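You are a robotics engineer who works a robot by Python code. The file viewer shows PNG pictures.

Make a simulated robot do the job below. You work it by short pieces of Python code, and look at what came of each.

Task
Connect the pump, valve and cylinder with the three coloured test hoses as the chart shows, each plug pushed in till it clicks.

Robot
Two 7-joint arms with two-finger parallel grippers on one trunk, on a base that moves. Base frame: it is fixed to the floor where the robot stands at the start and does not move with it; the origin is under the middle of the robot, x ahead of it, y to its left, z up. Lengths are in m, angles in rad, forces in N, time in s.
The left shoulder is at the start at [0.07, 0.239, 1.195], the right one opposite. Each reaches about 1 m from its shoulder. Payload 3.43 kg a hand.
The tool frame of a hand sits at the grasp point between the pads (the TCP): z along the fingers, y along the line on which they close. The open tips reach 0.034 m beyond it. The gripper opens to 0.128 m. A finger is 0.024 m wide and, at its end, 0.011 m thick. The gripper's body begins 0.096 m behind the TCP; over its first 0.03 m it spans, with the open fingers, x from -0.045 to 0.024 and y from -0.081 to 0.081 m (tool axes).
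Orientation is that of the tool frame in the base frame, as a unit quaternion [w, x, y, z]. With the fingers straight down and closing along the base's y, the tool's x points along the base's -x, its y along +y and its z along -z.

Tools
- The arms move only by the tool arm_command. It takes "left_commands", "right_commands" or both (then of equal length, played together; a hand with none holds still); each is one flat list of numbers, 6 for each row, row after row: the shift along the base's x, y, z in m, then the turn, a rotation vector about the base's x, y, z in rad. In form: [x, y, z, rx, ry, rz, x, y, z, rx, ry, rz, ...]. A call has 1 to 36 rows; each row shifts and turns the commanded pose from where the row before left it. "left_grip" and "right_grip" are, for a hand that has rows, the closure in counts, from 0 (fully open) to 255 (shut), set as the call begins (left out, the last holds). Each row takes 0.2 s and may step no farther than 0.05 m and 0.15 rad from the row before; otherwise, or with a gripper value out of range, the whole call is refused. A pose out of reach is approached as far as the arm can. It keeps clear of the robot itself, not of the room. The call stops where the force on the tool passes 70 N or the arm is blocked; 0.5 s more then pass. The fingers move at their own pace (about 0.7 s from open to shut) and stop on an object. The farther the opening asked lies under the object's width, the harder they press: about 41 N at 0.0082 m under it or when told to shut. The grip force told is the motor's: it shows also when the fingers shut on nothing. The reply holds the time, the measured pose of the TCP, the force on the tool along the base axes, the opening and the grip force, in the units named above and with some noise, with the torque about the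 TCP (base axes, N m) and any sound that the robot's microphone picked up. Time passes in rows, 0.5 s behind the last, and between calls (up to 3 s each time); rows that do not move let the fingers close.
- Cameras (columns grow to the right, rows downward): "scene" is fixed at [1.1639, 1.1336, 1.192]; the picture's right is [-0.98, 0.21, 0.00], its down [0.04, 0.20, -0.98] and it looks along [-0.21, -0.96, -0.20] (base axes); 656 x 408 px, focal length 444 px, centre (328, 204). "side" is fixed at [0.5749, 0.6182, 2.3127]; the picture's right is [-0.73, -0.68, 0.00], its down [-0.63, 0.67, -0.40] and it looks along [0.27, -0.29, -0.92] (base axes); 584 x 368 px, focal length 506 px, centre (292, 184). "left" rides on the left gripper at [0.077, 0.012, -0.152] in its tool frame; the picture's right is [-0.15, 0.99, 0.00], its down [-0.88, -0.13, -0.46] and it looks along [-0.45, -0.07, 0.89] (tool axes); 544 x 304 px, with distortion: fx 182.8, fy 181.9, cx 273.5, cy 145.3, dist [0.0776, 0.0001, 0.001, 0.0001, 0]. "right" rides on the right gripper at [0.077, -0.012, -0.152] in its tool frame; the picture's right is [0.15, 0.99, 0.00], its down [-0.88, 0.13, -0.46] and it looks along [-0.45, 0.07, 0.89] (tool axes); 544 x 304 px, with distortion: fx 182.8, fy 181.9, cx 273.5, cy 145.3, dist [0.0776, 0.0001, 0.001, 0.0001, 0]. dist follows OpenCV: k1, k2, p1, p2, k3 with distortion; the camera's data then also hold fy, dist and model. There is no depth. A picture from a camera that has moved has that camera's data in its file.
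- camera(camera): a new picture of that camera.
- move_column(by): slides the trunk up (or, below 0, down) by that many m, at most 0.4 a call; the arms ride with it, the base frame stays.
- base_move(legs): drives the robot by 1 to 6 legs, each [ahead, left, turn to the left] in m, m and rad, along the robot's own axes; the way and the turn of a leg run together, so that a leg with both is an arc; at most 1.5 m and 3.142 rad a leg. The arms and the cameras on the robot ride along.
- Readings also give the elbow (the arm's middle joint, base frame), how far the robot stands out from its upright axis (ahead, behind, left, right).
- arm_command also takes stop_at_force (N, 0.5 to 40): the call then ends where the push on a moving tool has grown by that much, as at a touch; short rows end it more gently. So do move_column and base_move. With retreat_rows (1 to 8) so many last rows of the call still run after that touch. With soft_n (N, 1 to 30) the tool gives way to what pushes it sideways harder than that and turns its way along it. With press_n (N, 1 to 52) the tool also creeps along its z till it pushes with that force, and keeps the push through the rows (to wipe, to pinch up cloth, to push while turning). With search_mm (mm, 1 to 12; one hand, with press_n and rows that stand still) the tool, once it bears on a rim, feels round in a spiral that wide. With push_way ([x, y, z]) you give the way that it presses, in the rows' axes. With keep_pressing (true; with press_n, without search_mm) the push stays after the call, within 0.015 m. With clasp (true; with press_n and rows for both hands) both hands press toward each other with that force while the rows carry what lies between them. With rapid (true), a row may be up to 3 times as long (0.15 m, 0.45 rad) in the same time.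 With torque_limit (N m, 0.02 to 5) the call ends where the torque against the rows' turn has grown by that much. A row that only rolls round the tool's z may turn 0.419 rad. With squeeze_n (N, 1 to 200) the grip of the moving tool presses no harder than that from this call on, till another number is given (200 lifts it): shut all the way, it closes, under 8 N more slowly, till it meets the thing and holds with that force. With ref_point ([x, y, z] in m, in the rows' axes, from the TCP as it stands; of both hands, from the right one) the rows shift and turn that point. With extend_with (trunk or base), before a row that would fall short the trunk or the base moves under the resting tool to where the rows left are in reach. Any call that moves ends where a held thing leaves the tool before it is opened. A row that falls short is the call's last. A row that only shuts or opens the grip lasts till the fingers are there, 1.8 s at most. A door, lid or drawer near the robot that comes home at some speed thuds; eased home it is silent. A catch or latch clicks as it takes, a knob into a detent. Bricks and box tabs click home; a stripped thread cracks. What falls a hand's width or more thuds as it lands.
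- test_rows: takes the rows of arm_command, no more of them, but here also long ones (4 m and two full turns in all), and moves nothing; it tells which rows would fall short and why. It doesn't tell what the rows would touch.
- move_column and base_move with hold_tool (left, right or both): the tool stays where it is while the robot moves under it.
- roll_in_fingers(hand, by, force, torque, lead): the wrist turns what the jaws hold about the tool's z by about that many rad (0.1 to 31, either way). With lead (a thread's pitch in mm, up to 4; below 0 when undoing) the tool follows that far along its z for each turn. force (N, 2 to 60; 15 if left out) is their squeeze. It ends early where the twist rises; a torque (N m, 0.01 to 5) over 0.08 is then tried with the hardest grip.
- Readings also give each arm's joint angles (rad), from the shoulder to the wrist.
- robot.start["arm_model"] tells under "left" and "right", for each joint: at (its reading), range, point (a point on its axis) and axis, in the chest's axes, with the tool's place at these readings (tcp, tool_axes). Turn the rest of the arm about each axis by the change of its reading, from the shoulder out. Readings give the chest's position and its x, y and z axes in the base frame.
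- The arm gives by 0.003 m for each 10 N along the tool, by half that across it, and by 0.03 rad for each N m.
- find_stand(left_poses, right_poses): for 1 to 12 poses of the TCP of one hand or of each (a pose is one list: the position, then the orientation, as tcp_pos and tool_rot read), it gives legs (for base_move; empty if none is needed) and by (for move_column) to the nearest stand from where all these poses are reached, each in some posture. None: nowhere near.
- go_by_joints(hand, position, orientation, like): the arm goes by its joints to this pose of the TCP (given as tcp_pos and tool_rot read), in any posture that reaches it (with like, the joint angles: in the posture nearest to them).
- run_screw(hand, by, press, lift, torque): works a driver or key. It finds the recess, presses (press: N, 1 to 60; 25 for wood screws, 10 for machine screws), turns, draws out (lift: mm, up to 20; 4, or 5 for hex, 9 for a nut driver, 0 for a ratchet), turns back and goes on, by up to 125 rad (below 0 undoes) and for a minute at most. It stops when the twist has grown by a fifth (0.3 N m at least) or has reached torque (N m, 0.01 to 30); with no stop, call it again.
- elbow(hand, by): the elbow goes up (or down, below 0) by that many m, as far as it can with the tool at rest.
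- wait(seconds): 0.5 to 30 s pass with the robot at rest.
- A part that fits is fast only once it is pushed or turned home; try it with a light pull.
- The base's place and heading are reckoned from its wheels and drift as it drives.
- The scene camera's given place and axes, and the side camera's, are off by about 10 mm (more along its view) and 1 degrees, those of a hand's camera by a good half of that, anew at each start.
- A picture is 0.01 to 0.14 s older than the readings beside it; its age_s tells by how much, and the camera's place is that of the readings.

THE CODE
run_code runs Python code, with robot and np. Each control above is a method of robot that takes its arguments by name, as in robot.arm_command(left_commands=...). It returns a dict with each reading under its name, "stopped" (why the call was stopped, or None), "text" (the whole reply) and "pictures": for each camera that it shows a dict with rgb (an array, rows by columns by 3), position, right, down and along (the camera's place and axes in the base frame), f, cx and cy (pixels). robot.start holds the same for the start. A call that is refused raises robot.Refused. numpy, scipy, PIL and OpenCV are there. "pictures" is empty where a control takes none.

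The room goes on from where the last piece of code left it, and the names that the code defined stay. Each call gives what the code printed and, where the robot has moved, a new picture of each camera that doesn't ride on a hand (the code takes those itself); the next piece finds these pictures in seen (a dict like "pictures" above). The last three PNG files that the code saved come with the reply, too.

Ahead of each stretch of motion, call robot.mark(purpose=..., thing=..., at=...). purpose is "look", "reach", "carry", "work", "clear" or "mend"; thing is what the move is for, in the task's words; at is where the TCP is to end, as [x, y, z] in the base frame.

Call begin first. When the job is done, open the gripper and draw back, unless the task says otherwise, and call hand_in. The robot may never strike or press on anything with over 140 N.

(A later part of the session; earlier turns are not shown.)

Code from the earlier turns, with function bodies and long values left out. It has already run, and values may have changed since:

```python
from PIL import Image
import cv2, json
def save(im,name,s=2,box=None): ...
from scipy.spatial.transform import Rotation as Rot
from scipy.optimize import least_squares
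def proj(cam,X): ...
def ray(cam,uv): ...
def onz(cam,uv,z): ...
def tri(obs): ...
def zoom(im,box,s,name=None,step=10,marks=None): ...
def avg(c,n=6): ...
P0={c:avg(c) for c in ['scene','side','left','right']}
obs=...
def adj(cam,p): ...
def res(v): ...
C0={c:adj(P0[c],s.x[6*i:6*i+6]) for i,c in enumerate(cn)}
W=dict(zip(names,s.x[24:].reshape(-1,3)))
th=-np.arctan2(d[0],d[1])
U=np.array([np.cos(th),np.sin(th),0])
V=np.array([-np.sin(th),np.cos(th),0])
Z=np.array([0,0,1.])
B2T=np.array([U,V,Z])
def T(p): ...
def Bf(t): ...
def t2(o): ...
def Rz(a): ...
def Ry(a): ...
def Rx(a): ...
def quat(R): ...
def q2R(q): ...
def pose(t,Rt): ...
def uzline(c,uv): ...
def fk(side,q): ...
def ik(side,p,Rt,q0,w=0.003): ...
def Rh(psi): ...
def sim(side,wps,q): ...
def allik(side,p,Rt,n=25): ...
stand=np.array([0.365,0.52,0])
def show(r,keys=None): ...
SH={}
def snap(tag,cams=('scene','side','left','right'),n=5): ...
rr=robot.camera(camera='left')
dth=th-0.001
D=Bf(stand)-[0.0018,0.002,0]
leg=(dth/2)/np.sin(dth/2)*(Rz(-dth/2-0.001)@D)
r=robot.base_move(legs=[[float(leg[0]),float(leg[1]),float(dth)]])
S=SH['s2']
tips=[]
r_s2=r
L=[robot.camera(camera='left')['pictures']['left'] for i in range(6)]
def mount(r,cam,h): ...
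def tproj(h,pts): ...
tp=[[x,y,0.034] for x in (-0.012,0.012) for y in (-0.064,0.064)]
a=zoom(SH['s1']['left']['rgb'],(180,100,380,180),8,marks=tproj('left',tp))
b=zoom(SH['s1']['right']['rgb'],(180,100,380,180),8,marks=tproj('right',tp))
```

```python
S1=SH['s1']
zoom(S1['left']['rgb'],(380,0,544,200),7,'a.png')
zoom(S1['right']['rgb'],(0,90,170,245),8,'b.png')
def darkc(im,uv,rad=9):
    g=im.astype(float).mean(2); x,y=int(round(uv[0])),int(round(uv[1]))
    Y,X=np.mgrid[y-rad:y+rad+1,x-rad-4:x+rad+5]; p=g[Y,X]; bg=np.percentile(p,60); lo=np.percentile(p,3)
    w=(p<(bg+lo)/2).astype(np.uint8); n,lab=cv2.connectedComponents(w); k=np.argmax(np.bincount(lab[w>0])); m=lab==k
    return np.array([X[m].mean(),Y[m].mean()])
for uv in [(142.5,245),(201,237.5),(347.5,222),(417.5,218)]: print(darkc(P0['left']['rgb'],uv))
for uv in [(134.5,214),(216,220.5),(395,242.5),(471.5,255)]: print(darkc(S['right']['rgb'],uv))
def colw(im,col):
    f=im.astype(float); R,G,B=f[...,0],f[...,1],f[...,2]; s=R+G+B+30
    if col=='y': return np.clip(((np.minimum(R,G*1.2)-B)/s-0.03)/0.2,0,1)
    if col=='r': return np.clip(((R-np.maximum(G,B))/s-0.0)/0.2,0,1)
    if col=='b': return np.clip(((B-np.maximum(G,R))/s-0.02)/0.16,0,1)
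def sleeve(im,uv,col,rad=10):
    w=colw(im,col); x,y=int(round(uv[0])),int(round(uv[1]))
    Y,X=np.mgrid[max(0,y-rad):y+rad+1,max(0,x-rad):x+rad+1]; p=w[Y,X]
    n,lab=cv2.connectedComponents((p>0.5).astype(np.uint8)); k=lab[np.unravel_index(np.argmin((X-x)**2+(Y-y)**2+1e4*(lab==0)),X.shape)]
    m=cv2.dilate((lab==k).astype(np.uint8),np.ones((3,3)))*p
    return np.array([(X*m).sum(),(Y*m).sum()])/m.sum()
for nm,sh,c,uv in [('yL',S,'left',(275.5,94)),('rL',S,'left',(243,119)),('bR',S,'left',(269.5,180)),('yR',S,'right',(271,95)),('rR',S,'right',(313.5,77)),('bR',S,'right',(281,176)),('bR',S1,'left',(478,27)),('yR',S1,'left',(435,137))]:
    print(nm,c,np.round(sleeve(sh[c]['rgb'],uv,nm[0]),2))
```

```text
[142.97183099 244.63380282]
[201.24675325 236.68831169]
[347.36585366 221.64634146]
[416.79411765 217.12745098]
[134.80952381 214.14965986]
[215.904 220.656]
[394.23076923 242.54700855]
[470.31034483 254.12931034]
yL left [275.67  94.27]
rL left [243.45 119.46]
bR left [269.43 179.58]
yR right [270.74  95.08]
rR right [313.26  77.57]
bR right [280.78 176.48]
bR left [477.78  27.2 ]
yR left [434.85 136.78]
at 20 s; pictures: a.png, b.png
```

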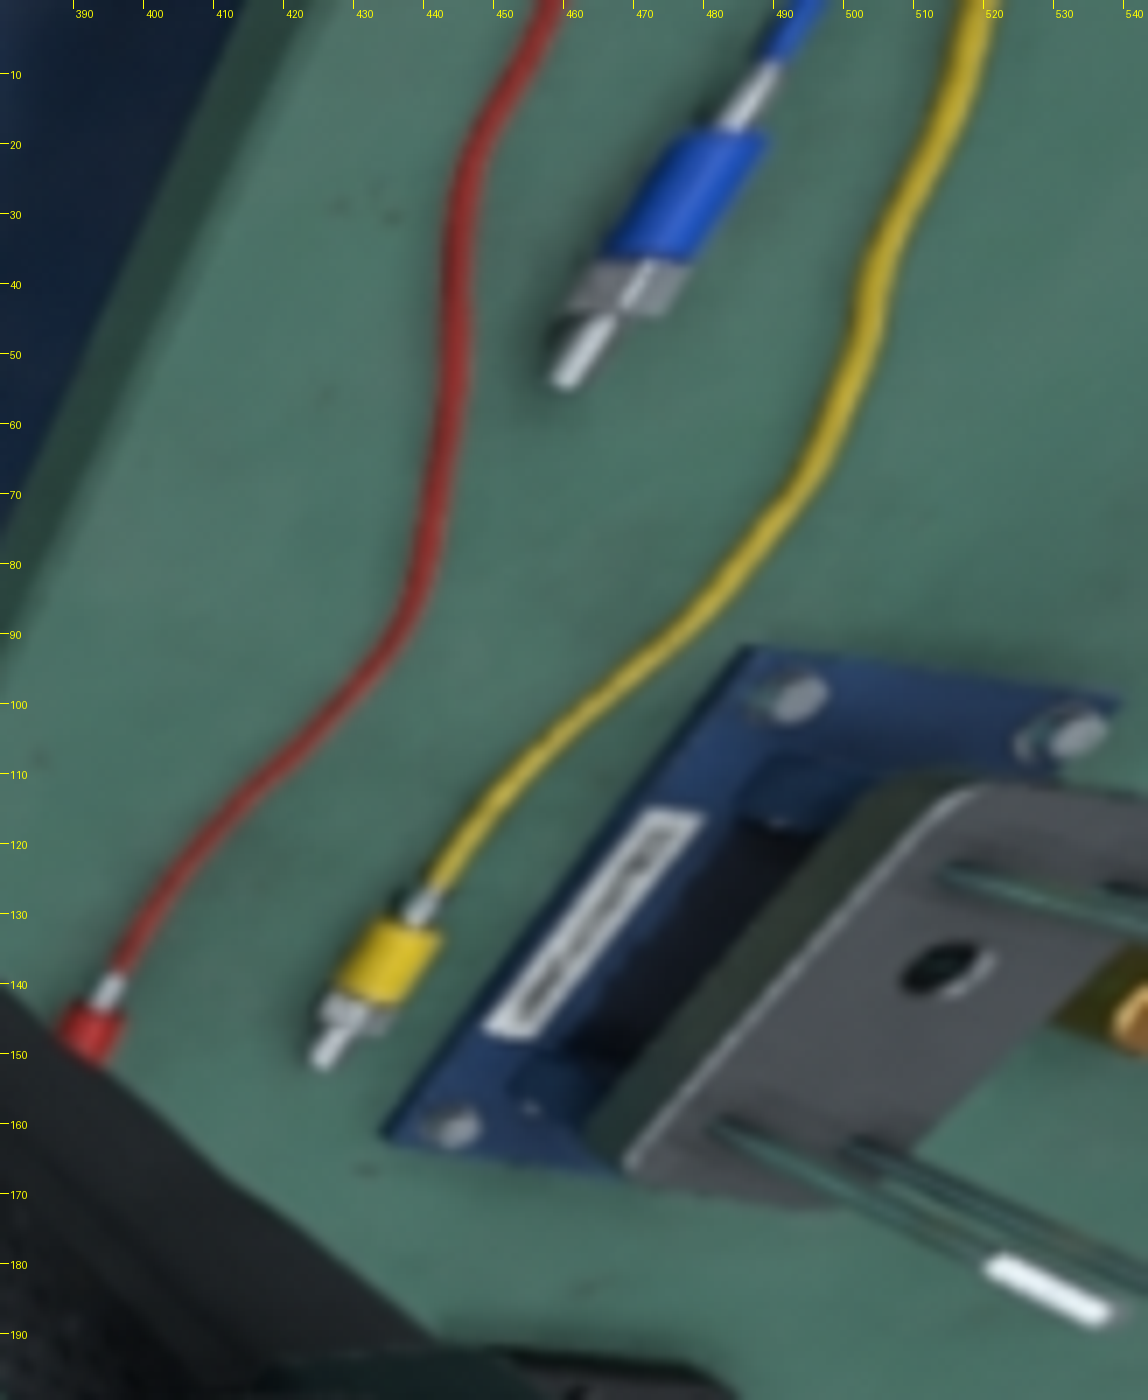

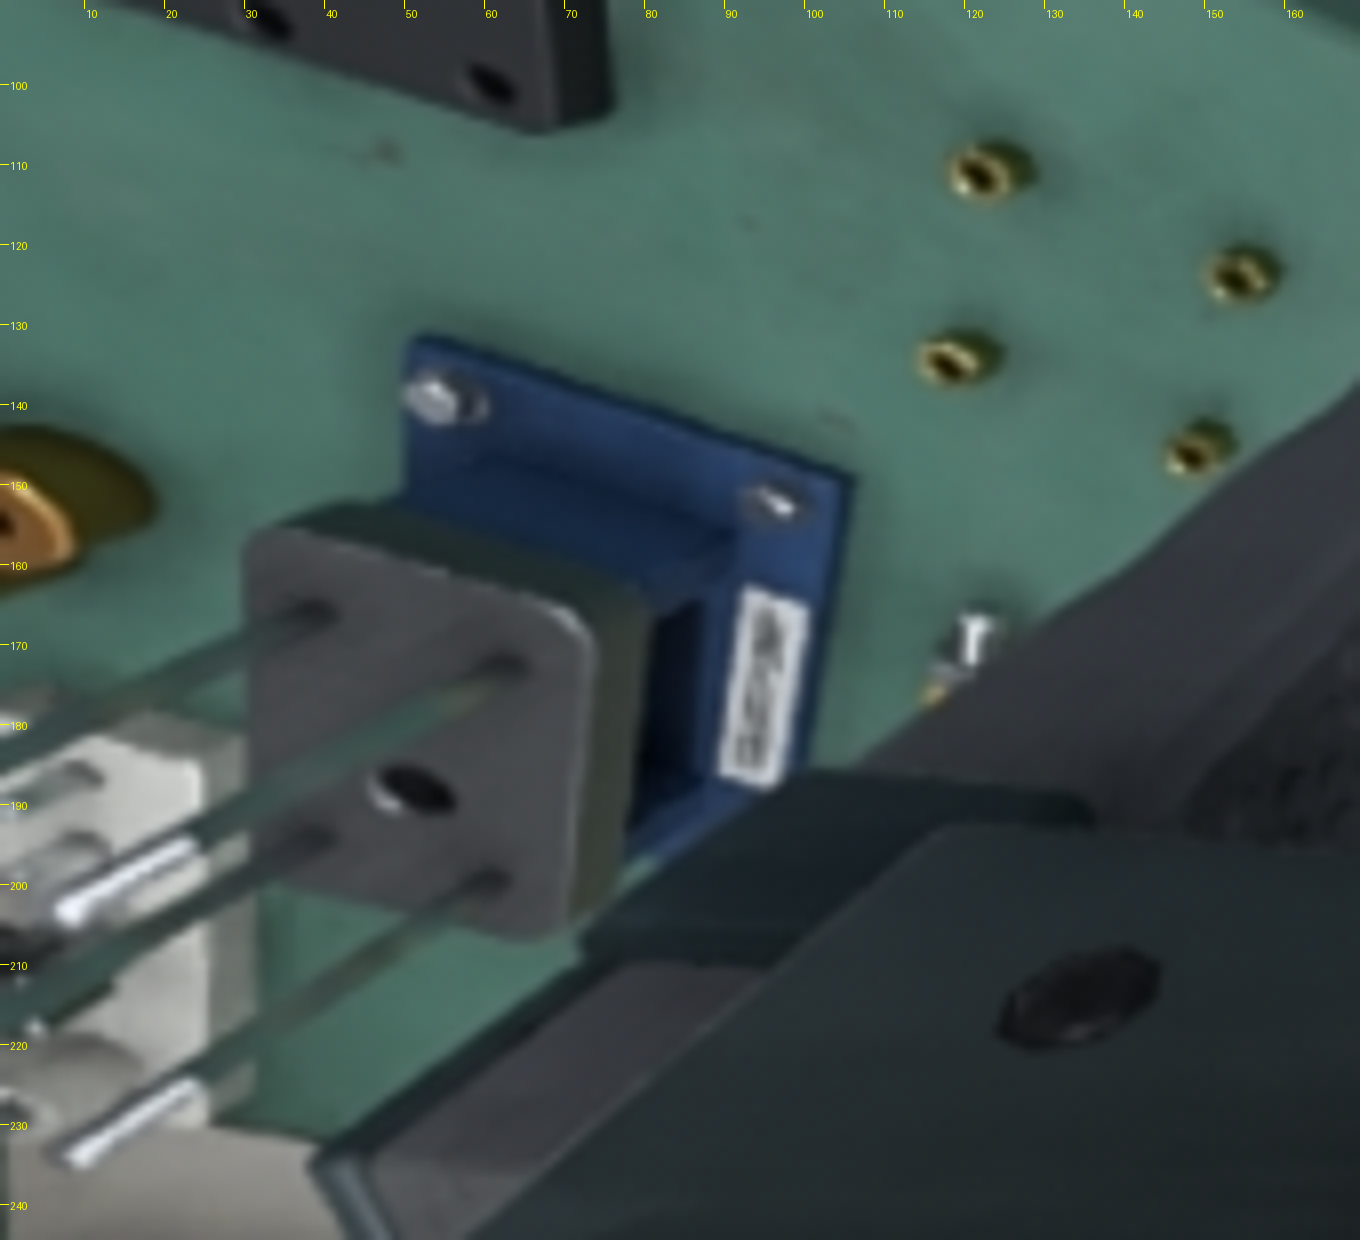

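```python
SH['s0']=P0
OB=[]  # (shot,cam,name,uv,sigma)
for n,o in obs.items():
    for c,uv in o.items(): OB.append(('s0',c,n,uv,0.6))
def add(shot,cam,d,sg=0.5):
    for n,uv in d.items(): OB.append((shot,cam,n,tuple(uv),sg))
add('s0','side',dict(KBL=(385.9,150.1),KFL=(397.7,167.5),KFR=(434.9,148.9)))
add('s0','left',dict(KFR=(52,219.9),KFL=(110,222.8),H=(74.8,243.7)),0.7)
add('s0','right',dict(KFR=(189,191.6)))
add('s1','left',dict(KFL=(494.2,99.2),KBL=(533.8,104.5),KFR=(445.2,160.5),H=(514.9,137.8),SFR=(537.8,187.6),bR=(477.6,27.5),yR=(434.85,136.9)),0.7)
add('s1','right',dict(N1=(123.3,111),N3=(154.9,123.8),N2=(119.4,134.1),N4=(149.5,145.5),KBR=(53.4,139.3),KFR=(95.5,152),H=(50.9,188.3),SFR=(6.8,203.9),SFL=(7.3,234.8)),0.7)
add('s2','left',dict(KFL=(311.8,203.3),KBL=(337.6,201),cBR=(300.5,142.1),yL=(275.6,94.1),rL=(243.3,119.3),bR=(269.4,179.7)))
add('s2','right',dict(N2=(270.1,18.5),N4=(305.2,24.8),KBR=(205.8,52.8),KFR=(246.8,60.5),KFL=(241.6,132.8),H=(220.5,110.2),SBR=(189.4,85.6),SFR=(218.5,90.4),SFL=(218.9,143.9),yR=(270.8,94.9),rR=(313.3,77.4),bR=(280.8,176.5)))
add('s2','left',{'left:t+-':(218.8,135.5),'left:t--':(224,152.7),'left:t++':(335.2,117),'left:t-+':(335,136.5)},0.9)
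add('s2','right',{'right:t+-':(220.3,111.5),'right:t--':(219.8,132.5),'right:t++':(344,130),'right:t-+':(337.5,149)},0.9)
add('s2','left',{'left:so-':(142.97,244.63),'left:si-':(201.25,236.69),'left:si+':(347.37,221.65),'left:so+':(416.8,217.13)},0.6)
add('s2','right',{'right:so-':(134.8,214.15),'right:si-':(215.9,220.66),'right:si+':(394.23,242.55),'right:so+':(470.3,254.13)},0.6)
add('s2','scene',{'left:so+':(335.4,121.5),'left:si+':(346.3,121.5),'left:si-':(374,121.5),'left:so-':(385.2,121.5),'left:t++':(330.7,184.6),'left:t+-':(388.8,185.5),'right:t--':(348.2,166.7)},0.5)
def nomM(h):
    sg=1 if h=='left' else -1
    al=np.array([-0.450,-0.0665*sg,0.8905]); al/=np.linalg.norm(al); ri=np.array([-0.1465*sg,0.9893,0]); ri-=al*(ri@al); ri/=np.linalg.norm(ri)
    return np.array([0.0763,0.0118*sg,-0.152]),np.array([ri,np.cross(al,ri),al]).T
def toolpose(cam,h):
    p,M=nomM(h); Rc=np.array([cam['right'],cam['down'],cam['along']]).T
    u_,_,vt=np.linalg.svd(Rc); R=u_@vt@M.T
    return np.array(cam['position'])-R@p,R
FRAME={'s0':'pre','s1':'pre'}
PAR=dict(scene=np.zeros(6),side=np.zeros(6),left=np.zeros(6),right=np.zeros(6),pre=np.zeros(3),tool=np.array([0.012,0.064,0.034,0.024,-0.106,0.031,0.056]))
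PRI={k:(v.copy(),s) for (k,v),s in zip(PAR.items(),[np.r_[[.012]*3,[.015]*3],np.r_[[.012]*3,[.015]*3],np.r_[[.005]*3,[.009]*3],np.r_[[.005]*3,[.009]*3],np.array([.01,.01,.015]),np.array([.0007,.0004,.0005,.002,.005,.005,.005])])}
for n in W: PAR['p:'+n]=W[n].copy()
def tpose(shot,h,PAR):
    p,R=toolpose(SH[shot][h],h); f=FRAME.get(shot)
    if f:
        o=PAR[f]; c=np.array([0.9,0.2,0]); Rr=Rz(o[2]); p=Rr@(p-c)+c+[o[0],o[1],0]; R=Rr@R
    k='e:%s:%s'%(shot,h)
    if k in PAR: p=p+PAR[k][:3]; R=Rot.from_rotvec(PAR[k][3:]).as_matrix()@R
    return p,R
def mcam(h,PAR,p=np.zeros(3),R=np.eye(3)):
    m,M=nomM(h); m=m+PAR[h][:3]; M=R@Rot.from_rotvec(PAR[h][3:]).as_matrix()@M
    c={k:P0[h][k] for k in ['f','fy','cx','cy','dist']}; c.update(position=p+R@m,right=M[:,0],down=M[:,1],along=M[:,2]); return c
def getcam(shot,c,PAR_=None):
    Q=PAR if PAR_ is None else PAR_
    if c in('scene','side'): return adj({k:v for k,v in P0[c].items() if k!='rgb'},Q[c])
    return mcam(c,Q,*tpose(shot,c,Q))
def toolpt(n,t):
    sg=lambda ch:1 if ch=='+' else -1
    if n[0]=='t': return np.array([sg(n[1])*t[0],sg(n[2])*t[1],t[2]])
    return np.array([t[3],sg(n[2])*(t[5] if n[1]=='i' else t[6]),t[4]])
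def cons(Q):
    g=lambda k:Q['p:'+k]; r=[]
    zs=np.array([g(k)[2] for k in ['yR','rR','bR','rL','yL','bL']]); r+=list((zs-zs.mean())/0.0005)
    zs=np.array([g(k)[2] for k in ['vBL','cBL','cBR','tBR','tFR']]); r+=list((zs-zs.mean())/0.003)
    zs=np.array([g(k)[2] for k in ['OUT','P','A','B','CAP','ROD']]); r+=list((zs-zs.mean())/0.0005)
    r+=[(g('cTL')[2]-g('cTR')[2])/0.001]
    return r
EXTRA=[]
def resid(Q,verbose=False):
    cams={};tp={};r=[]
    for shot,c,n,uv,sg in OB:
        key=(shot,c) if c in('left','right') else c
        if key not in cams: cams[key]=getcam(shot,c,Q)
        if ':' in n:
            h,m=n.split(':')
            if (shot,h) not in tp: tp[(shot,h)]=tpose(shot,h,Q)
            p,R=tp[(shot,h)]; X=p+R@toolpt(m,Q['tool'])
        else: X=Q['p:'+n]
        e=proj(cams[key],X)-np.array(uv); r+=list(e/sg)
        if verbose and np.abs(e/sg).max()>1.8: print('  big',shot,c,n,np.round(e,1))
    for k,(m,s_) in PRI.items(): r+=list((Q[k]-m)/s_)
    for f in EXTRA: r+=list(f(Q))
    return np.array(r+cons(Q))
def BA():
    for shot,c,n,uv,sg in OB:
        if c in('left','right'):
            k='e:%s:%s'%(shot,c)
            if k not in PAR: PAR[k]=np.zeros(6); PRI[k]=(np.zeros(6),np.r_[[.0006]*3,[.0015]*3])
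    for n in set(o[2] for o in OB if ':' not in o[2]):
        if 'p:'+n not in PAR: PAR['p:'+n]=tri([(getcam(o[0],o[1]),o[3]) for o in OB if o[2]==n])[0]
    keys=list(PAR); ix=np.cumsum([0]+[len(PAR[k]) for k in keys])
    un=lambda v:{k:v[ix[i]:ix[i+1]] for i,k in enumerate(keys)}
    s=least_squares(lambda v:resid(un(v)),np.concatenate([PAR[k] for k in keys]),loss='soft_l1',f_scale=2,max_nfev=12,x_scale=0.01)
    PAR.update(un(s.x)); print('rms',np.sqrt(np.mean(s.fun**2))); resid(PAR,True)
    global COV; C=np.linalg.inv(s.jac.T@s.jac); COV={k:np.sqrt(np.diag(C)[ix[i]:ix[i+1]]) for i,k in enumerate(keys)}
    for k in keys:
        if ':' not in k: print(k,np.round(PAR[k],4),'+-',np.round(COV[k],4))
import time; t0=time.time(); BA(); print(time.time()-t0)
def pts(ns):
    for n in ns: print(n,np.round(T(PAR['p:'+n]),4),np.round(COV['p:'+n],4))
pts(['OUT','P','A','B','CAP','ROD','cTL','cTR','cBL','cBR','tFR','vBL','SFR','yR','yL','bR','bL','rR','rL','KFR','KFL'])
```

```text
rms 1.4509370821989465
  big s0 scene cTR [ 0.2 -1.2]
  big s0 scene tBR [ 0.5 -1.1]
  big s0 left rL [1.1 0.6]
  big s0 side KBL [-0.9 -1.4]
  big s0 side KFL [-1.2 -0.4]
  big s0 left H [ 2.3 -0.6]
  big s1 left KBL [-4.2  1.9]
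  big s1 left H [-0.1 -1.3]
  big s1 right KBR [ 2.6 -2.5]
  big s2 left KFL [-1.9  0.3]
  big s2 left KBL [-1.   0.3]
  big s2 left cBR [-0.3  1.2]
  big s2 left yL [0.  0.9]
  big s2 left bR [-2.3  0.6]
  big s2 right N2 [ 1.  -0.1]
  big s2 right KBR [-1.5  0.7]
  big s2 right KFR [-0.1 -1.8]
  big s2 right KFL [-1.7 -1.6]
  big s2 right H [-1.2 -0.8]
  big s2 right SFR [ 1.9 -0.5]
scene [-0.0045  0.0018 -0.0053  0.0059 -0.0033 -0.0064] +- [0.0047 0.004  0.0031 0.0021 0.0029 0.0042]
side [ 0.0034 -0.0001 -0.0017  0.0001 -0.0038  0.0068] +- [0.0072 0.0076 0.0063 0.0048 0.0046 0.0044]
left [ 0.0084 -0.0019 -0.0061  0.0058 -0.0011  0.0031] +- [0.0008 0.0003 0.0016 0.0013 0.0026 0.002 ]
right [-0.0035 -0.0065  0.0028  0.0028  0.0007  0.0001] +- [0.0007 0.0003 0.0015 0.0016 0.0028 0.0023]
pre [0.0018 0.0028 0.0002] +- [0.0031 0.0015 0.0042]
tool [ 0.0116  0.0645  0.0321  0.0226 -0.1075  0.0292  0.0528] +- [0.0004 0.0003 0.0014 0.0008 0.0015 0.0004 0.0006]
15.781104564666748
OUT [1.088  0.8646 0.8656] [0.0034 0.0035 0.0024]
P [1.0873 0.74   0.8658] [0.0032 0.0033 0.0023]
A [1.0881 0.6782 0.8656] [0.0031 0.0033 0.0023]
B [1.0878 0.6188 0.8657] [0.0031 0.0032 0.0023]
CAP [1.0877 0.5187 0.8657] [0.0031 0.0032 0.0023]
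ROD [1.088  0.4079 0.8657] [0.0031 0.0032 0.0023]
cTL [0.9651 0.755  1.0696] [0.003  0.0032 0.0023]
cTR [0.9601 0.3308 1.0688] [0.003  0.0028 0.0024]
cBL [0.8137 0.7566 0.8052] [0.0031 0.003  0.0025]
cBR [0.811  0.3358 0.8082] [0.0028 0.0022 0.0026]
tFR [ 0.6178 -0.2072  0.8038] [0.0039 0.0027 0.0029]
vBL [1.0899 0.7788 0.8052] [0.0034 0.0038 0.0028]
SFR [0.837  0.024  0.9394] [0.0033 0.0012 0.0018]
yR [0.7676 0.0432 0.8144] [0.0032 0.0014 0.0018]
yL [0.7666 0.4614 0.8146] [0.0027 0.0017 0.0019]
bR [0.7142 0.2386 0.8142] [0.0029 0.0013 0.0018]
bL [0.7157 0.657  0.8148] [0.003  0.0026 0.0019]
rR [ 6.925e-01 -4.000e-04  8.146e-01] [0.0033 0.0014 0.0018]
rL [0.6853 0.4162 0.8146] [0.0027 0.0014 0.0018]
KFR [ 0.8228 -0.011   0.8107] [0.0033 0.0015 0.0021]
KFL [0.8244 0.1362 0.8099] [0.0032 0.0017 0.0024]
at 20 s; pictures: none, as the robot has not moved
```

```python
def BA(it=6,quiet=False):
    for shot,c,n,uv,sg in OB:
        if c in('left','right'):
            k='e:%s:%s'%(shot,c)
            if k not in PAR: PAR[k]=np.zeros(6); PRI[k]=(np.zeros(6),np.r_[[.0006]*3,[.0015]*3])
    for n in set(o[2] for o in OB if ':' not in o[2]):
        if 'p:'+n not in PAR: PAR['p:'+n]=tri([(getcam(o[0],o[1]),o[3]) for o in OB if o[2]==n])[0]
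    keys=list(PAR); ix=np.cumsum([0]+[len(PAR[k]) for k in keys])
    un=lambda v:{k:v[ix[i]:ix[i+1]] for i,k in enumerate(keys)}
    v=np.concatenate([PAR[k] for k in keys]); no=2*len(OB)
    for i in range(it):
        f=resid(un(v))
        if i in (0,2):
            J=np.empty((len(f),len(v)))
            for j in range(len(v)):
                v2=v.copy(); v2[j]+=1e-6; J[:,j]=(resid(un(v2))-f)/1e-6
        w=np.ones(len(f))
        if i>0: w[:no]=1/np.sqrt(np.maximum(1,np.abs(f[:no])/2))
        v=v-np.linalg.lstsq(J*w[:,None],f*w,rcond=None)[0]
    PAR.update(un(v)); f=resid(PAR,True); print('rms',np.sqrt(np.mean(f[:no]**2)))
    global COV; C=np.linalg.inv(J.T@J); COV={k:np.sqrt(np.diag(C)[ix[i]:ix[i+1]]) for i,k in enumerate(keys)}
    for k in keys:
        if ':' not in k or (k[0]=='e' and not quiet): print(k,np.round(PAR[k],4),'+-',np.round(COV[k],4))
np.set_printoptions(suppress=True,linewidth=160)
t0=time.time(); BA(); print(time.time()-t0)
pts(['OUT','P','A','B','CAP','ROD','cTL','cTR','cBL','cBR','tFR','vBL','SFR','yR','yL','bR','bL','rR','rL','KFR','KFL'])
```

```text
rms 0.490070679173772
scene [-0.0175  0.0101 -0.0129  0.0015 -0.0089  0.0105] +- [0.0027 0.0034 0.002  0.0017 0.0026 0.0024]
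side [-0.0005 -0.0123 -0.0063  0.0049 -0.0033  0.0294] +- [0.0065 0.007  0.0054 0.0045 0.0042 0.0029]
left [ 0.0082 -0.0013 -0.0031  0.0071 -0.0024  0.0077] +- [0.0006 0.0002 0.0009 0.0012 0.0023 0.0017]
right [-0.0039 -0.006   0.0054  0.0078  0.0033 -0.0007] +- [0.0006 0.0003 0.0009 0.0014 0.0024 0.0019]
pre [0.0086 0.0093 0.0157] +- [0.0015 0.0012 0.0032]
tool [ 0.0116  0.0643  0.0339  0.0221 -0.1047  0.0291  0.0529] +- [0.0003 0.0003 0.0005 0.0007 0.0009 0.0003 0.0005]
e:s0:right [ 0.0001 -0.0004  0.0001 -0.0007 -0.0002 -0.0007] +- [0.0006 0.0006 0.0006 0.0014 0.0014 0.0014]
e:s0:left [-0.      0.0002 -0.0001  0.0004  0.0005 -0.0001] +- [0.0006 0.0006 0.0006 0.0013 0.0014 0.0013]
e:s1:left [ 0.0001  0.0001 -0.0002  0.0002  0.0008  0.0004] +- [0.0006 0.0006 0.0006 0.0014 0.0013 0.0014]
e:s1:right [-0.0001  0.0001 -0.0001 -0.0002  0.0002  0.0008] +- [0.0006 0.0006 0.0006 0.0014 0.0014 0.0014]
e:s2:left [ 0.0003 -0.0003  0.0004 -0.0009  0.     -0.0003] +- [0.0006 0.0006 0.0005 0.0014 0.0014 0.0014]
e:s2:right [-0.0002  0.0003 -0.0001 -0.0001 -0.0001  0.0002] +- [0.0006 0.0006 0.0005 0.0014 0.0014 0.0014]
4.688338756561279
OUT [1.0836 0.8755 0.8624] [0.0021 0.0027 0.0017]
P [1.0854 0.7506 0.8625] [0.0019 0.0027 0.0017]
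A [1.0871 0.6892 0.8624] [0.0018 0.0026 0.0017]
B [1.0881 0.6296 0.8624] [0.0018 0.0026 0.0017]
CAP [1.0898 0.5299 0.8624] [0.0017 0.0026 0.0017]
ROD [1.0921 0.4191 0.8624] [0.0017 0.0026 0.0017]
cTL [0.9626 0.7627 1.0654] [0.0016 0.0026 0.0014]
cTR [0.9657 0.3389 1.0646] [0.0015 0.0025 0.0015]
cBL [0.8122 0.7626 0.801 ] [0.0018 0.0025 0.0019]
cBR [0.8153 0.3412 0.8048] [0.0011 0.0017 0.002 ]
tFR [ 0.634  -0.2037  0.8001] [0.0016 0.0024 0.0023]
vBL [1.0873 0.7898 0.8022] [0.0021 0.003  0.0021]
SFR [0.8486 0.0298 0.9364] [0.0009 0.0009 0.0011]
yR [0.7785 0.0488 0.811 ] [0.0009 0.0011 0.0011]
yL [0.7699 0.4652 0.811 ] [0.0011 0.0012 0.0012]
bR [0.7223 0.2437 0.811 ] [0.0009 0.001  0.0011]
bL [0.7161 0.6611 0.8111] [0.0017 0.0021 0.0012]
rR [0.7041 0.0041 0.8112] [0.001  0.0011 0.0011]
rL [0.6897 0.4196 0.8111] [0.0011 0.001  0.0011]
KFR [ 0.8332 -0.004   0.8101] [0.001  0.0011 0.0014]
KFL [0.8306 0.1429 0.8107] [0.001  0.0011 0.0015]
at 20 s; pictures: none, as the robot has not moved
```

```python
from scipy.interpolate import PchipInterpolator
def setframe(t):
    global th,U,V,B2T
    th=t; U=np.array([np.cos(th),np.sin(th),0]);V=np.array([-np.sin(th),np.cos(th),0]); B2T=np.array([U,V,Z])
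setframe(np.radians(-17.7))
pts(['OUT','P','A','B','CAP','ROD','cTL','cTR','SFR','yR','yL'])
G=0.027; FL=np.diag([1.,-1,-1])
def s2pose(s):   # s=[u,v,z,psi,tilt,lean] of the grip point, bench frame, degrees
    R=B2T.T@Rz(np.radians(s[3]))@Rx(np.radians(s[4]))@Ry(np.radians(s[5]))@FL
    return Bf(s[:3])-G*R[:,2],R
def pose2s(p,R):
    e=Rot.from_matrix(B2T@R@FL).as_euler('ZXY',degrees=True); return np.r_[T(np.array(p)+G*R[:,2]),e]
LAST=r_s2
def cur(h,r=None):
    r=r or LAST; return pose2s(r[h+'_tcp_pos'],q2R(r[h+'_tool_rot']))
CMD={h:cur(h) for h in ['left','right']}
def rows(states):
    out=[]; pp,Rp=s2pose(states[0])
    for s in states[1:]:
        p,R=s2pose(s); out+=list(p-pp)+list(Rot.from_matrix(R@Rp.T).as_rotvec()); pp,Rp=p,R
    return [float(x) for x in out]
def plan(wps,step=0.03,rstep=7.5,nmin=2,ease=True):
    hs=list(wps); Wp={h:np.array([CMD[h]]+[np.array(w,float) for w in wps[h]]) for h in hs}
    seg=np.max([np.maximum(np.linalg.norm(np.diff(Wp[h][:,:3],axis=0),axis=1)/step,np.linalg.norm(np.diff(Wp[h][:,3:],axis=0),axis=1)/rstep) for h in hs],0)+1e-3
    k=np.r_[0,np.cumsum(seg)]; n=max(nmin,int(np.ceil(k[-1]))+(2 if ease else 0))
    while True:
        w=np.ones(n)
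        if ease and n>=5: w[0]=w[-1]=0.35; w[1]=w[-2]=0.75
        tt=np.r_[0,np.cumsum(w)]/w.sum()*k[-1]
        st={h:PchipInterpolator(k,Wp[h])(tt) for h in hs}; rw={h:rows(st[h]) for h in hs}
        if all(np.linalg.norm(np.reshape(rw[h],(-1,6))[:,:3],axis=1).max()<0.048 and np.linalg.norm(np.reshape(rw[h],(-1,6))[:,3:],axis=1).max()<0.146 for h in hs): return st,rw
        n+=1
def brief(r):
    print('t',r['t'],'stopped',r['stopped'])
    for h in ['left','right']:
        print(' ',h,np.round(cur(h,r),4),'F',np.round(T(r[h+'_wrist_force']),1),'Tq',np.round(T(r[h+'_wrist_torque']),2),'w',r[h+'_gripper_width'],'gf',r[h+'_grip_force'],'elb',np.round(T(r[h+'_elbow']),2),r[h+'_joint angles'])
    for k in r:
        if k not in robot.start and k!='pictures': print('  ',k,r[k])
def go(wps,grip={},hold=0,test=False,step=0.03,rstep=7.5,nmin=2,ease=True,**kw):
    global LAST
    st,rw=plan(wps,step,rstep,nmin,ease); a={h+'_commands':rw[h]+[0.]*6*hold for h in rw}
    print('rows',len(next(iter(a.values())))//6)
    if test: print(robot.test_rows(**a)['text']); return st
    for h in grip: a[h+'_grip']=int(grip[h])
    r=robot.arm_command(**a,**kw); LAST=r
    for h in rw: CMD[h]=st[h][-1].copy() if r['stopped'] is None else cur(h,r)
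    brief(r); return r
def tcp(s): return [float(x) for x in s2pose(s)[0]]
def wid(w): return int(round(255*(1-w/0.128)))
def plugdir(shot,c,a,b,z=0.811):
    cam=getcam(shot,c); A=T(onz(cam,a,z)); B=T(onz(cam,b,z)); d=A-B; return np.degrees(np.arctan2(d[1],d[0])),np.linalg.norm(d)
print(plugdir('s2','left',(273.3,74.5),(277.1,106)),plugdir('s2','right',(272.7,73.5),(269.6,107)))
print(CMD)
yL=T(PAR['p:yL']); yR=T(PAR['p:yR'])
sL=[yL[0],yL[1],0.85,90,0,0]; sR=[yR[0]-0.004,yR[1],0.85,-90,6,0]
go({'left':[sL],'right':[sR]},test=True);
```

```text
OUT [1.0993 0.8556 0.8624] [0.0021 0.0027 0.0017]
P [1.0989 0.7308 0.8625] [0.0019 0.0027 0.0017]
A [1.0995 0.6694 0.8624] [0.0018 0.0026 0.0017]
B [1.0994 0.6097 0.8624] [0.0018 0.0026 0.0017]
CAP [1.0992 0.51   0.8624] [0.0017 0.0026 0.0017]
ROD [1.0996 0.3992 0.8624] [0.0017 0.0026 0.0017]
cTL [0.9763 0.7451 1.0654] [0.0016 0.0026 0.0014]
cTR [0.9717 0.3213 1.0646] [0.0015 0.0025 0.0015]
SFR [0.849  0.0144 0.9364] [0.0009 0.0009 0.0011]
yR [0.7793 0.0347 0.811 ] [0.0009 0.0011 0.0011]
yL [0.7782 0.4511 0.811 ] [0.0011 0.0012 0.0012]
(np.float64(88.30800608365927), np.float64(0.06428860480862236)) (np.float64(-87.3244409240049), np.float64(0.06459545041582619))
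{'left': array([ 0.77637344,  0.44640727,  1.02430005, 89.88107991, -0.06750889, -0.0926099 ]), 'right': array([  0.7641412 ,   0.03032342,   1.01180022, -89.95893025,   0.13530571,   0.18507135])}
rows 8
every row is in reach
at 20 s; pictures: scene, side
```

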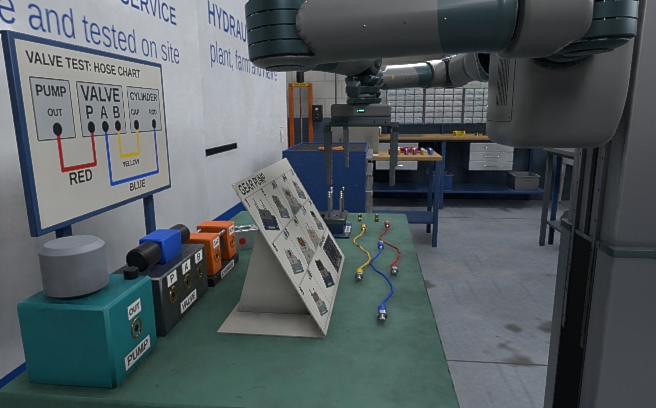

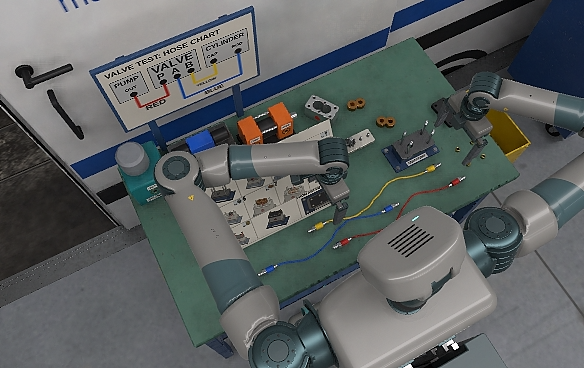

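```python
sL[3]=88.5; sR[3]=-87.5
robot.mark(purpose='reach',thing='yellow hose plugs',at=tcp(sL))
r=go({'left':[sL],'right':[sR]},grip={'left':wid(0.04),'right':wid(0.04)},step=0.025)
S=snap('s3',n=4)
zoom(S['left']['rgb'],(190,50,370,220),7,'a.png',marks=proj(getcam('s3','left'),PAR['p:yL']))
zoom(S['right']['rgb'],(120,0,380,220),6,'b.png',marks=proj(getcam('s3','right'),[PAR['p:'+k] for k in ['yR','rR','KFR','KFL','SFR']]))
```

```text
rows 9
t 22.0 stopped None
  left [ 0.781   0.4536  0.8494 88.4158 -0.0391 -0.2531] F [ 0.2 -0.2  0.3] Tq [ 0.02  0.01 -0.02] w 0.0399 gf 0.0 elb [0.85 0.78 1.18] [1.264, 0.145, -1.833, 1.963, 1.166, -1.421, 0.293]
  right [  0.7774   0.0371   0.8511 -87.8596   5.7811   0.2171] F [-0.  -0.2 -1.2] Tq [-0.02  0.04 -0.02] w 0.0405 gf 0.1 elb [ 0.51 -0.15  1.27] [0.99, 1.457, -1.58, 2.15, -2.054, 1.054, 2.356]
   left joints allow a turn about the tool's z of [3.491, -3.142]
   right joints allow a turn about the tool's z of [0.524, -5.411]
at 22 s; pictures: scene, side, a.png, b.png
```

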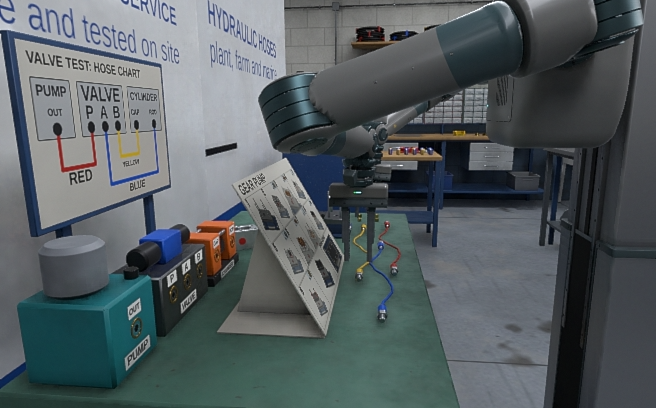

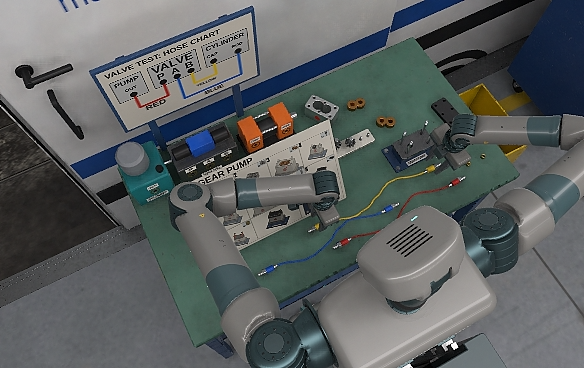

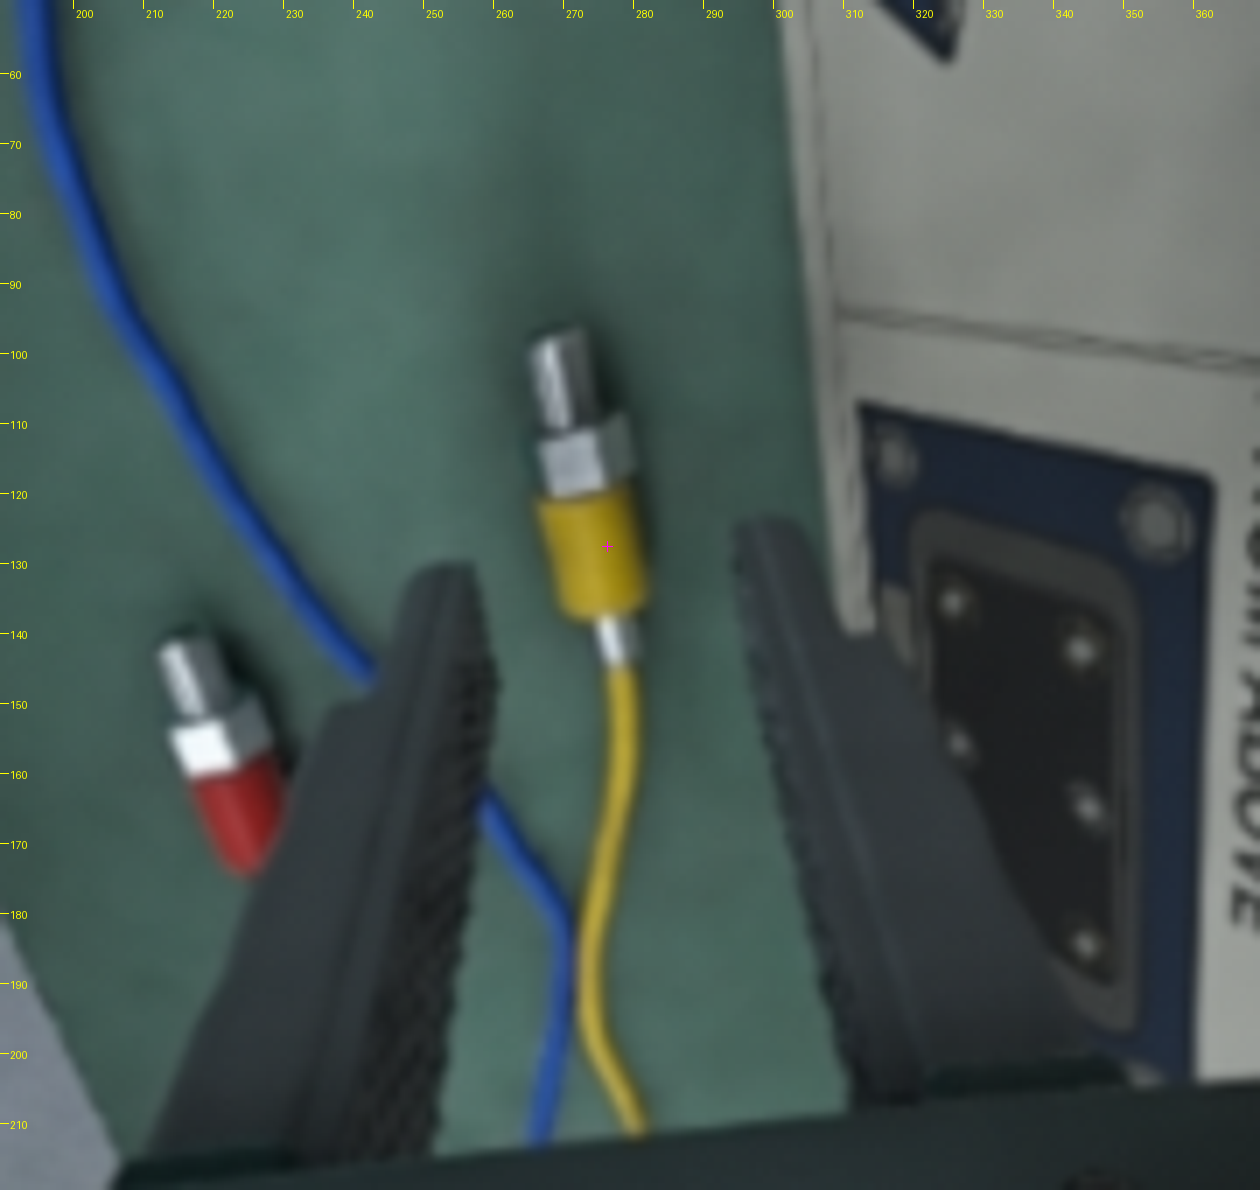

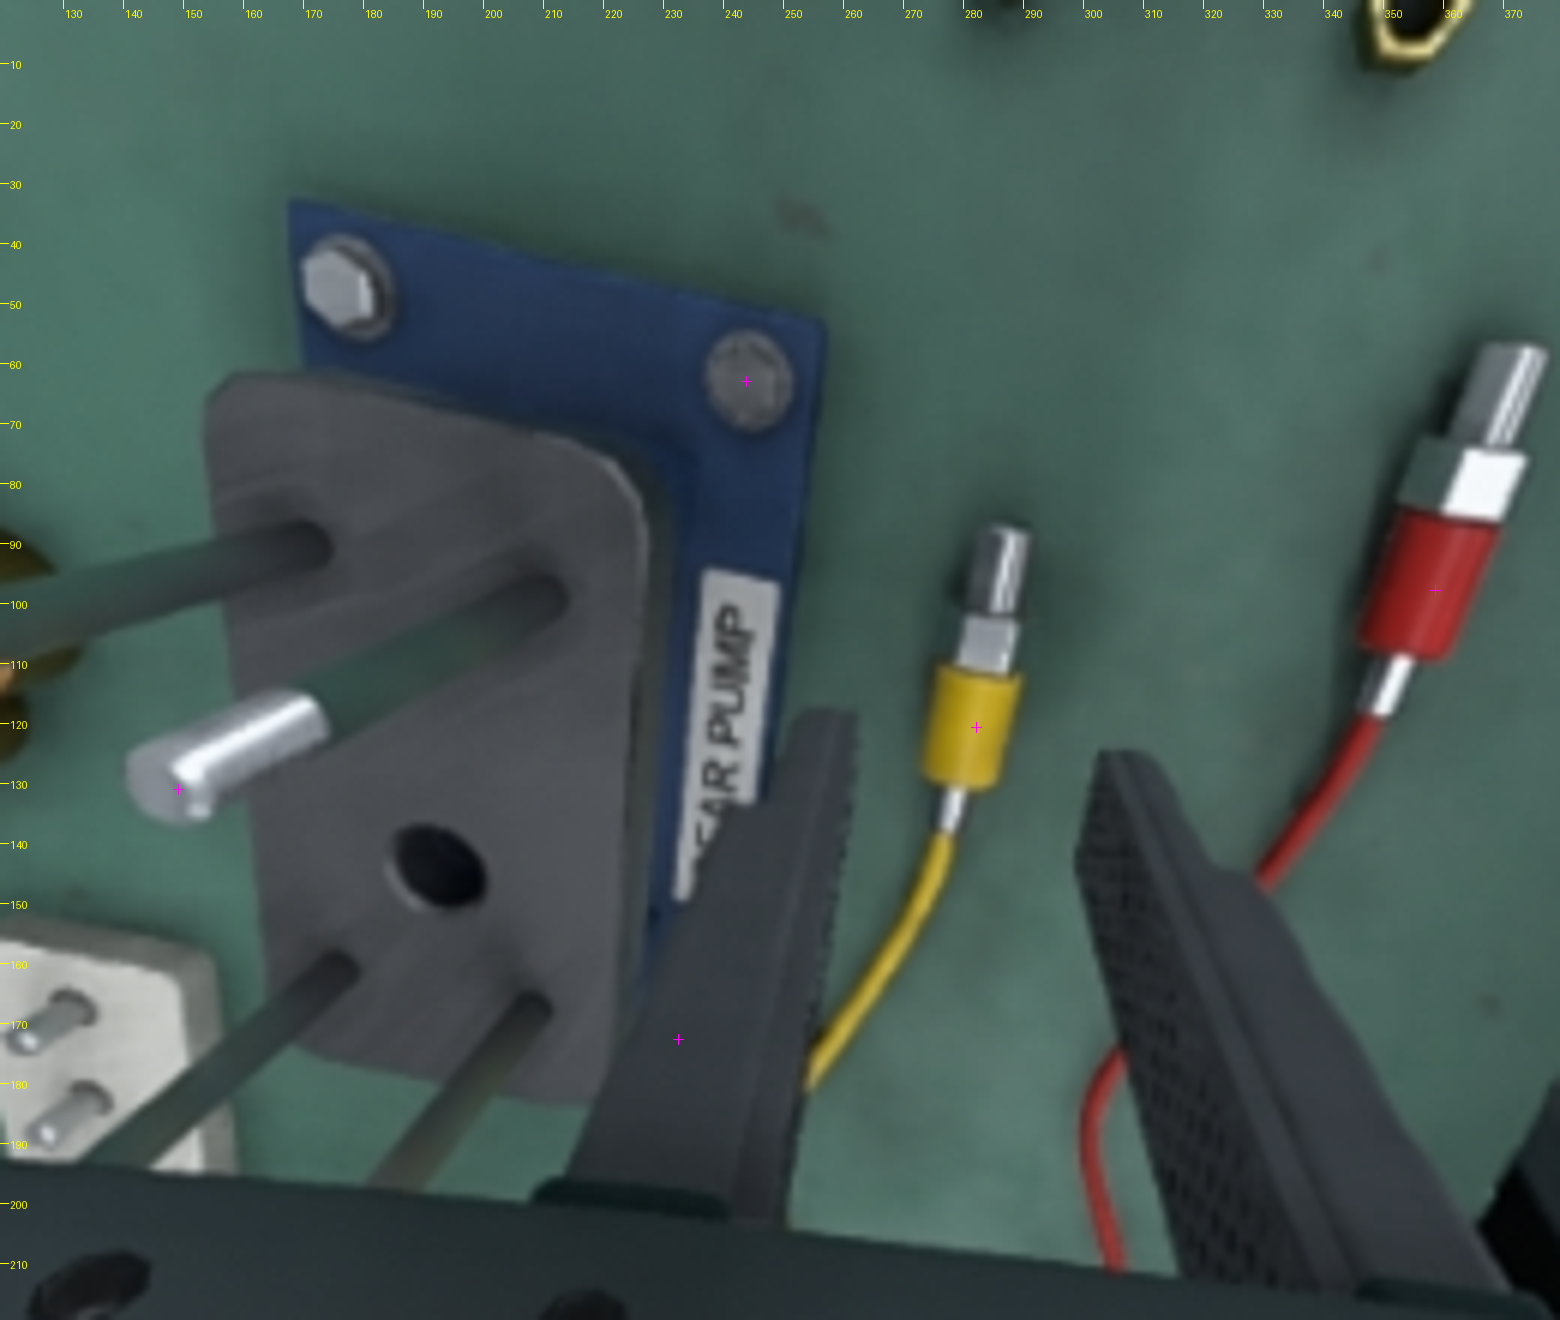

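```python
add('s3','left',dict(yL=(274.3,128.4)))
add('s3','right',dict(yR=(281.2,120.4),rR=(357.5,97),KFR=(244,62.5),KBR=(175.8,47),SFR=(147,129.5),H=(192.2,143.7)))
BA(quiet=True); pts(['yL','yR','SFR','OUT','B','ROD','cTL','cTR','tFR'])
for h in ['left','right']: print(h,np.round(pose2s(*toolpose(S[h],h)),4),np.round(cur(h),4),np.round(CMD[h],4))
cl=getcam('s3','left'); cr=getcam('s3','right'); z=PAR['p:yL'][2]
for nm,c,l in [('L',cl,[(269.3,97.2),(271.5,110),(273,119.8),(275.8,137.3),(277.9,144)]),('R',cr,[(286.2,87),(284,102),(282.7,110.5),(279.3,130.5),(277.6,137.5)])]:
    print(nm,np.round([T(onz(c,uv,z)) for uv in l],4))
print('dia sleeve',np.linalg.norm(onz(cl,(267.5,129.5),z)-onz(cl,(281,127.7),z)),'nipple',np.linalg.norm(onz(cl,(266,104),z)-onz(cl,(274.2,103),z)))
```

```text
rms 0.5029365862593194
scene [-0.0198  0.0107 -0.0128  0.0019 -0.0079  0.0126] +- [0.0025 0.0031 0.002  0.0017 0.0025 0.0022]
side [-0.0008 -0.0131 -0.0058  0.005  -0.0024  0.0315] +- [0.0065 0.007  0.0053 0.0045 0.0042 0.0027]
left [ 0.0082 -0.0013 -0.0033  0.0071 -0.0024  0.0073] +- [0.0006 0.0002 0.0009 0.0012 0.0021 0.0017]
right [-0.0039 -0.0061  0.0053  0.0079  0.0036 -0.0012] +- [0.0006 0.0003 0.0009 0.0014 0.0021 0.0019]
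pre [0.0083 0.0089 0.0167] +- [0.0014 0.0011 0.003 ]
tool [ 0.0116  0.0643  0.0339  0.0221 -0.1048  0.0291  0.0529] +- [0.0003 0.0003 0.0005 0.0007 0.0009 0.0003 0.0005]
yL [0.7768 0.4508 0.8111] [0.0007 0.0008 0.0011]
yR [0.7799 0.0345 0.811 ] [0.0007 0.0007 0.001 ]
SFR [0.8497 0.014  0.9364] [0.0007 0.0006 0.001 ]
OUT [1.0979 0.8561 0.8621] [0.002  0.0026 0.0016]
B [1.0985 0.6101 0.8621] [0.0017 0.0025 0.0016]
ROD [1.0992 0.3996 0.8621] [0.0016 0.0025 0.0016]
cTL [0.9754 0.7453 1.0652] [0.0015 0.0025 0.0014]
cTR [0.9717 0.3214 1.0644] [0.0014 0.0024 0.0015]
tFR [ 0.6309 -0.2159  0.8001] [0.0015 0.0022 0.0023]
left [ 0.7791  0.4529  0.8479 88.4521 -0.0619 -0.1794] [ 0.781   0.4536  0.8494 88.4158 -0.0391 -0.2531] [ 0.7782  0.4511  0.85   88.5     0.      0.    ]
right [  0.7773   0.0354   0.8496 -87.7532   5.8219   0.176 ] [  0.7774   0.0371   0.8511 -87.8596   5.7811   0.2171] [  0.7753   0.0347   0.85   -87.5      6.       0.    ]
L [[0.7774 0.4907 0.8111]
 [0.7771 0.475  0.8111]
 [0.7767 0.4623 0.8111]
 [0.7759 0.4378 0.8111]
 [0.7769 0.4276 0.8111]]
R [[ 0.7827 -0.0046  0.8111]
 [ 0.7816  0.0122  0.8111]
 [ 0.7809  0.0223  0.8111]
 [ 0.7797  0.0481  0.8111]
 [ 0.7799  0.058   0.8111]]
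dia sleeve 0.017542127709173485 nipple 0.00994283697994896
at 22 s; pictures: none, as the robot has not moved
```

```python
def sync(S):
    for h in ['left','right']:
        if h in S:
            s=pose2s(*toolpose(S[h],h)); s[3]=CMD[h][3]+((s[3]-CMD[h][3]+180)%360-180); CMD[h]=s
sync(S)
sL=[0.7765,0.4495,0.8115,88.6,0,0]; sR=[0.7800,0.0358,0.8133,-87.0,6,0]
robot.mark(purpose='reach',thing='yellow hose plugs',at=tcp(sL))
r=go({'left':[sL],'right':[sR]},step=0.012,hold=1)
S=snap('s4',n=2); print([np.round(pose2s(*toolpose(S[h],h)),4) for h in ['left','right']])
zoom(S['left']['rgb'],(200,70,350,200),6,'a.png')
zoom(S['right']['rgb'],(60,70,350,260),5,'b.png')
zoom(S['scene']['rgb'],(310,170,420,300),7,'c.png')
```

```text
rows 7
t 23.7 stopped None
  left [ 0.7767  0.4489  0.8128 88.3223  0.039   0.2533] F [-0.1  1.  -0.2] Tq [-0.03 -0.02  0.01] w 0.0399 gf 0.0 elb [0.84 0.77 1.16] [1.216, 0.134, -1.876, 1.915, 1.108, -1.372, 0.283]
  right [  0.7786   0.0366   0.814  -86.8519   6.2336  -0.1848] F [ 0.5 -0.   0.1] Tq [ 0.   -0.01  0.01] w 0.0405 gf 0.0 elb [ 0.53 -0.15  1.25] [0.934, 1.41, -1.602, 2.094, -2.126, 0.991, 2.372]
   left joints allow a turn about the tool's z of [3.665, -3.142]
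   right joints allow a turn about the tool's z of [0.524, -5.411]
[array([ 0.7759,  0.4498,  0.8149, 88.5061, -0.0065,  0.3439]), array([  0.778 ,   0.0356,   0.8139, -86.7729,   6.1444,  -0.1727])]
at 24 s; pictures: scene, side, a.png, b.png, c.png
```

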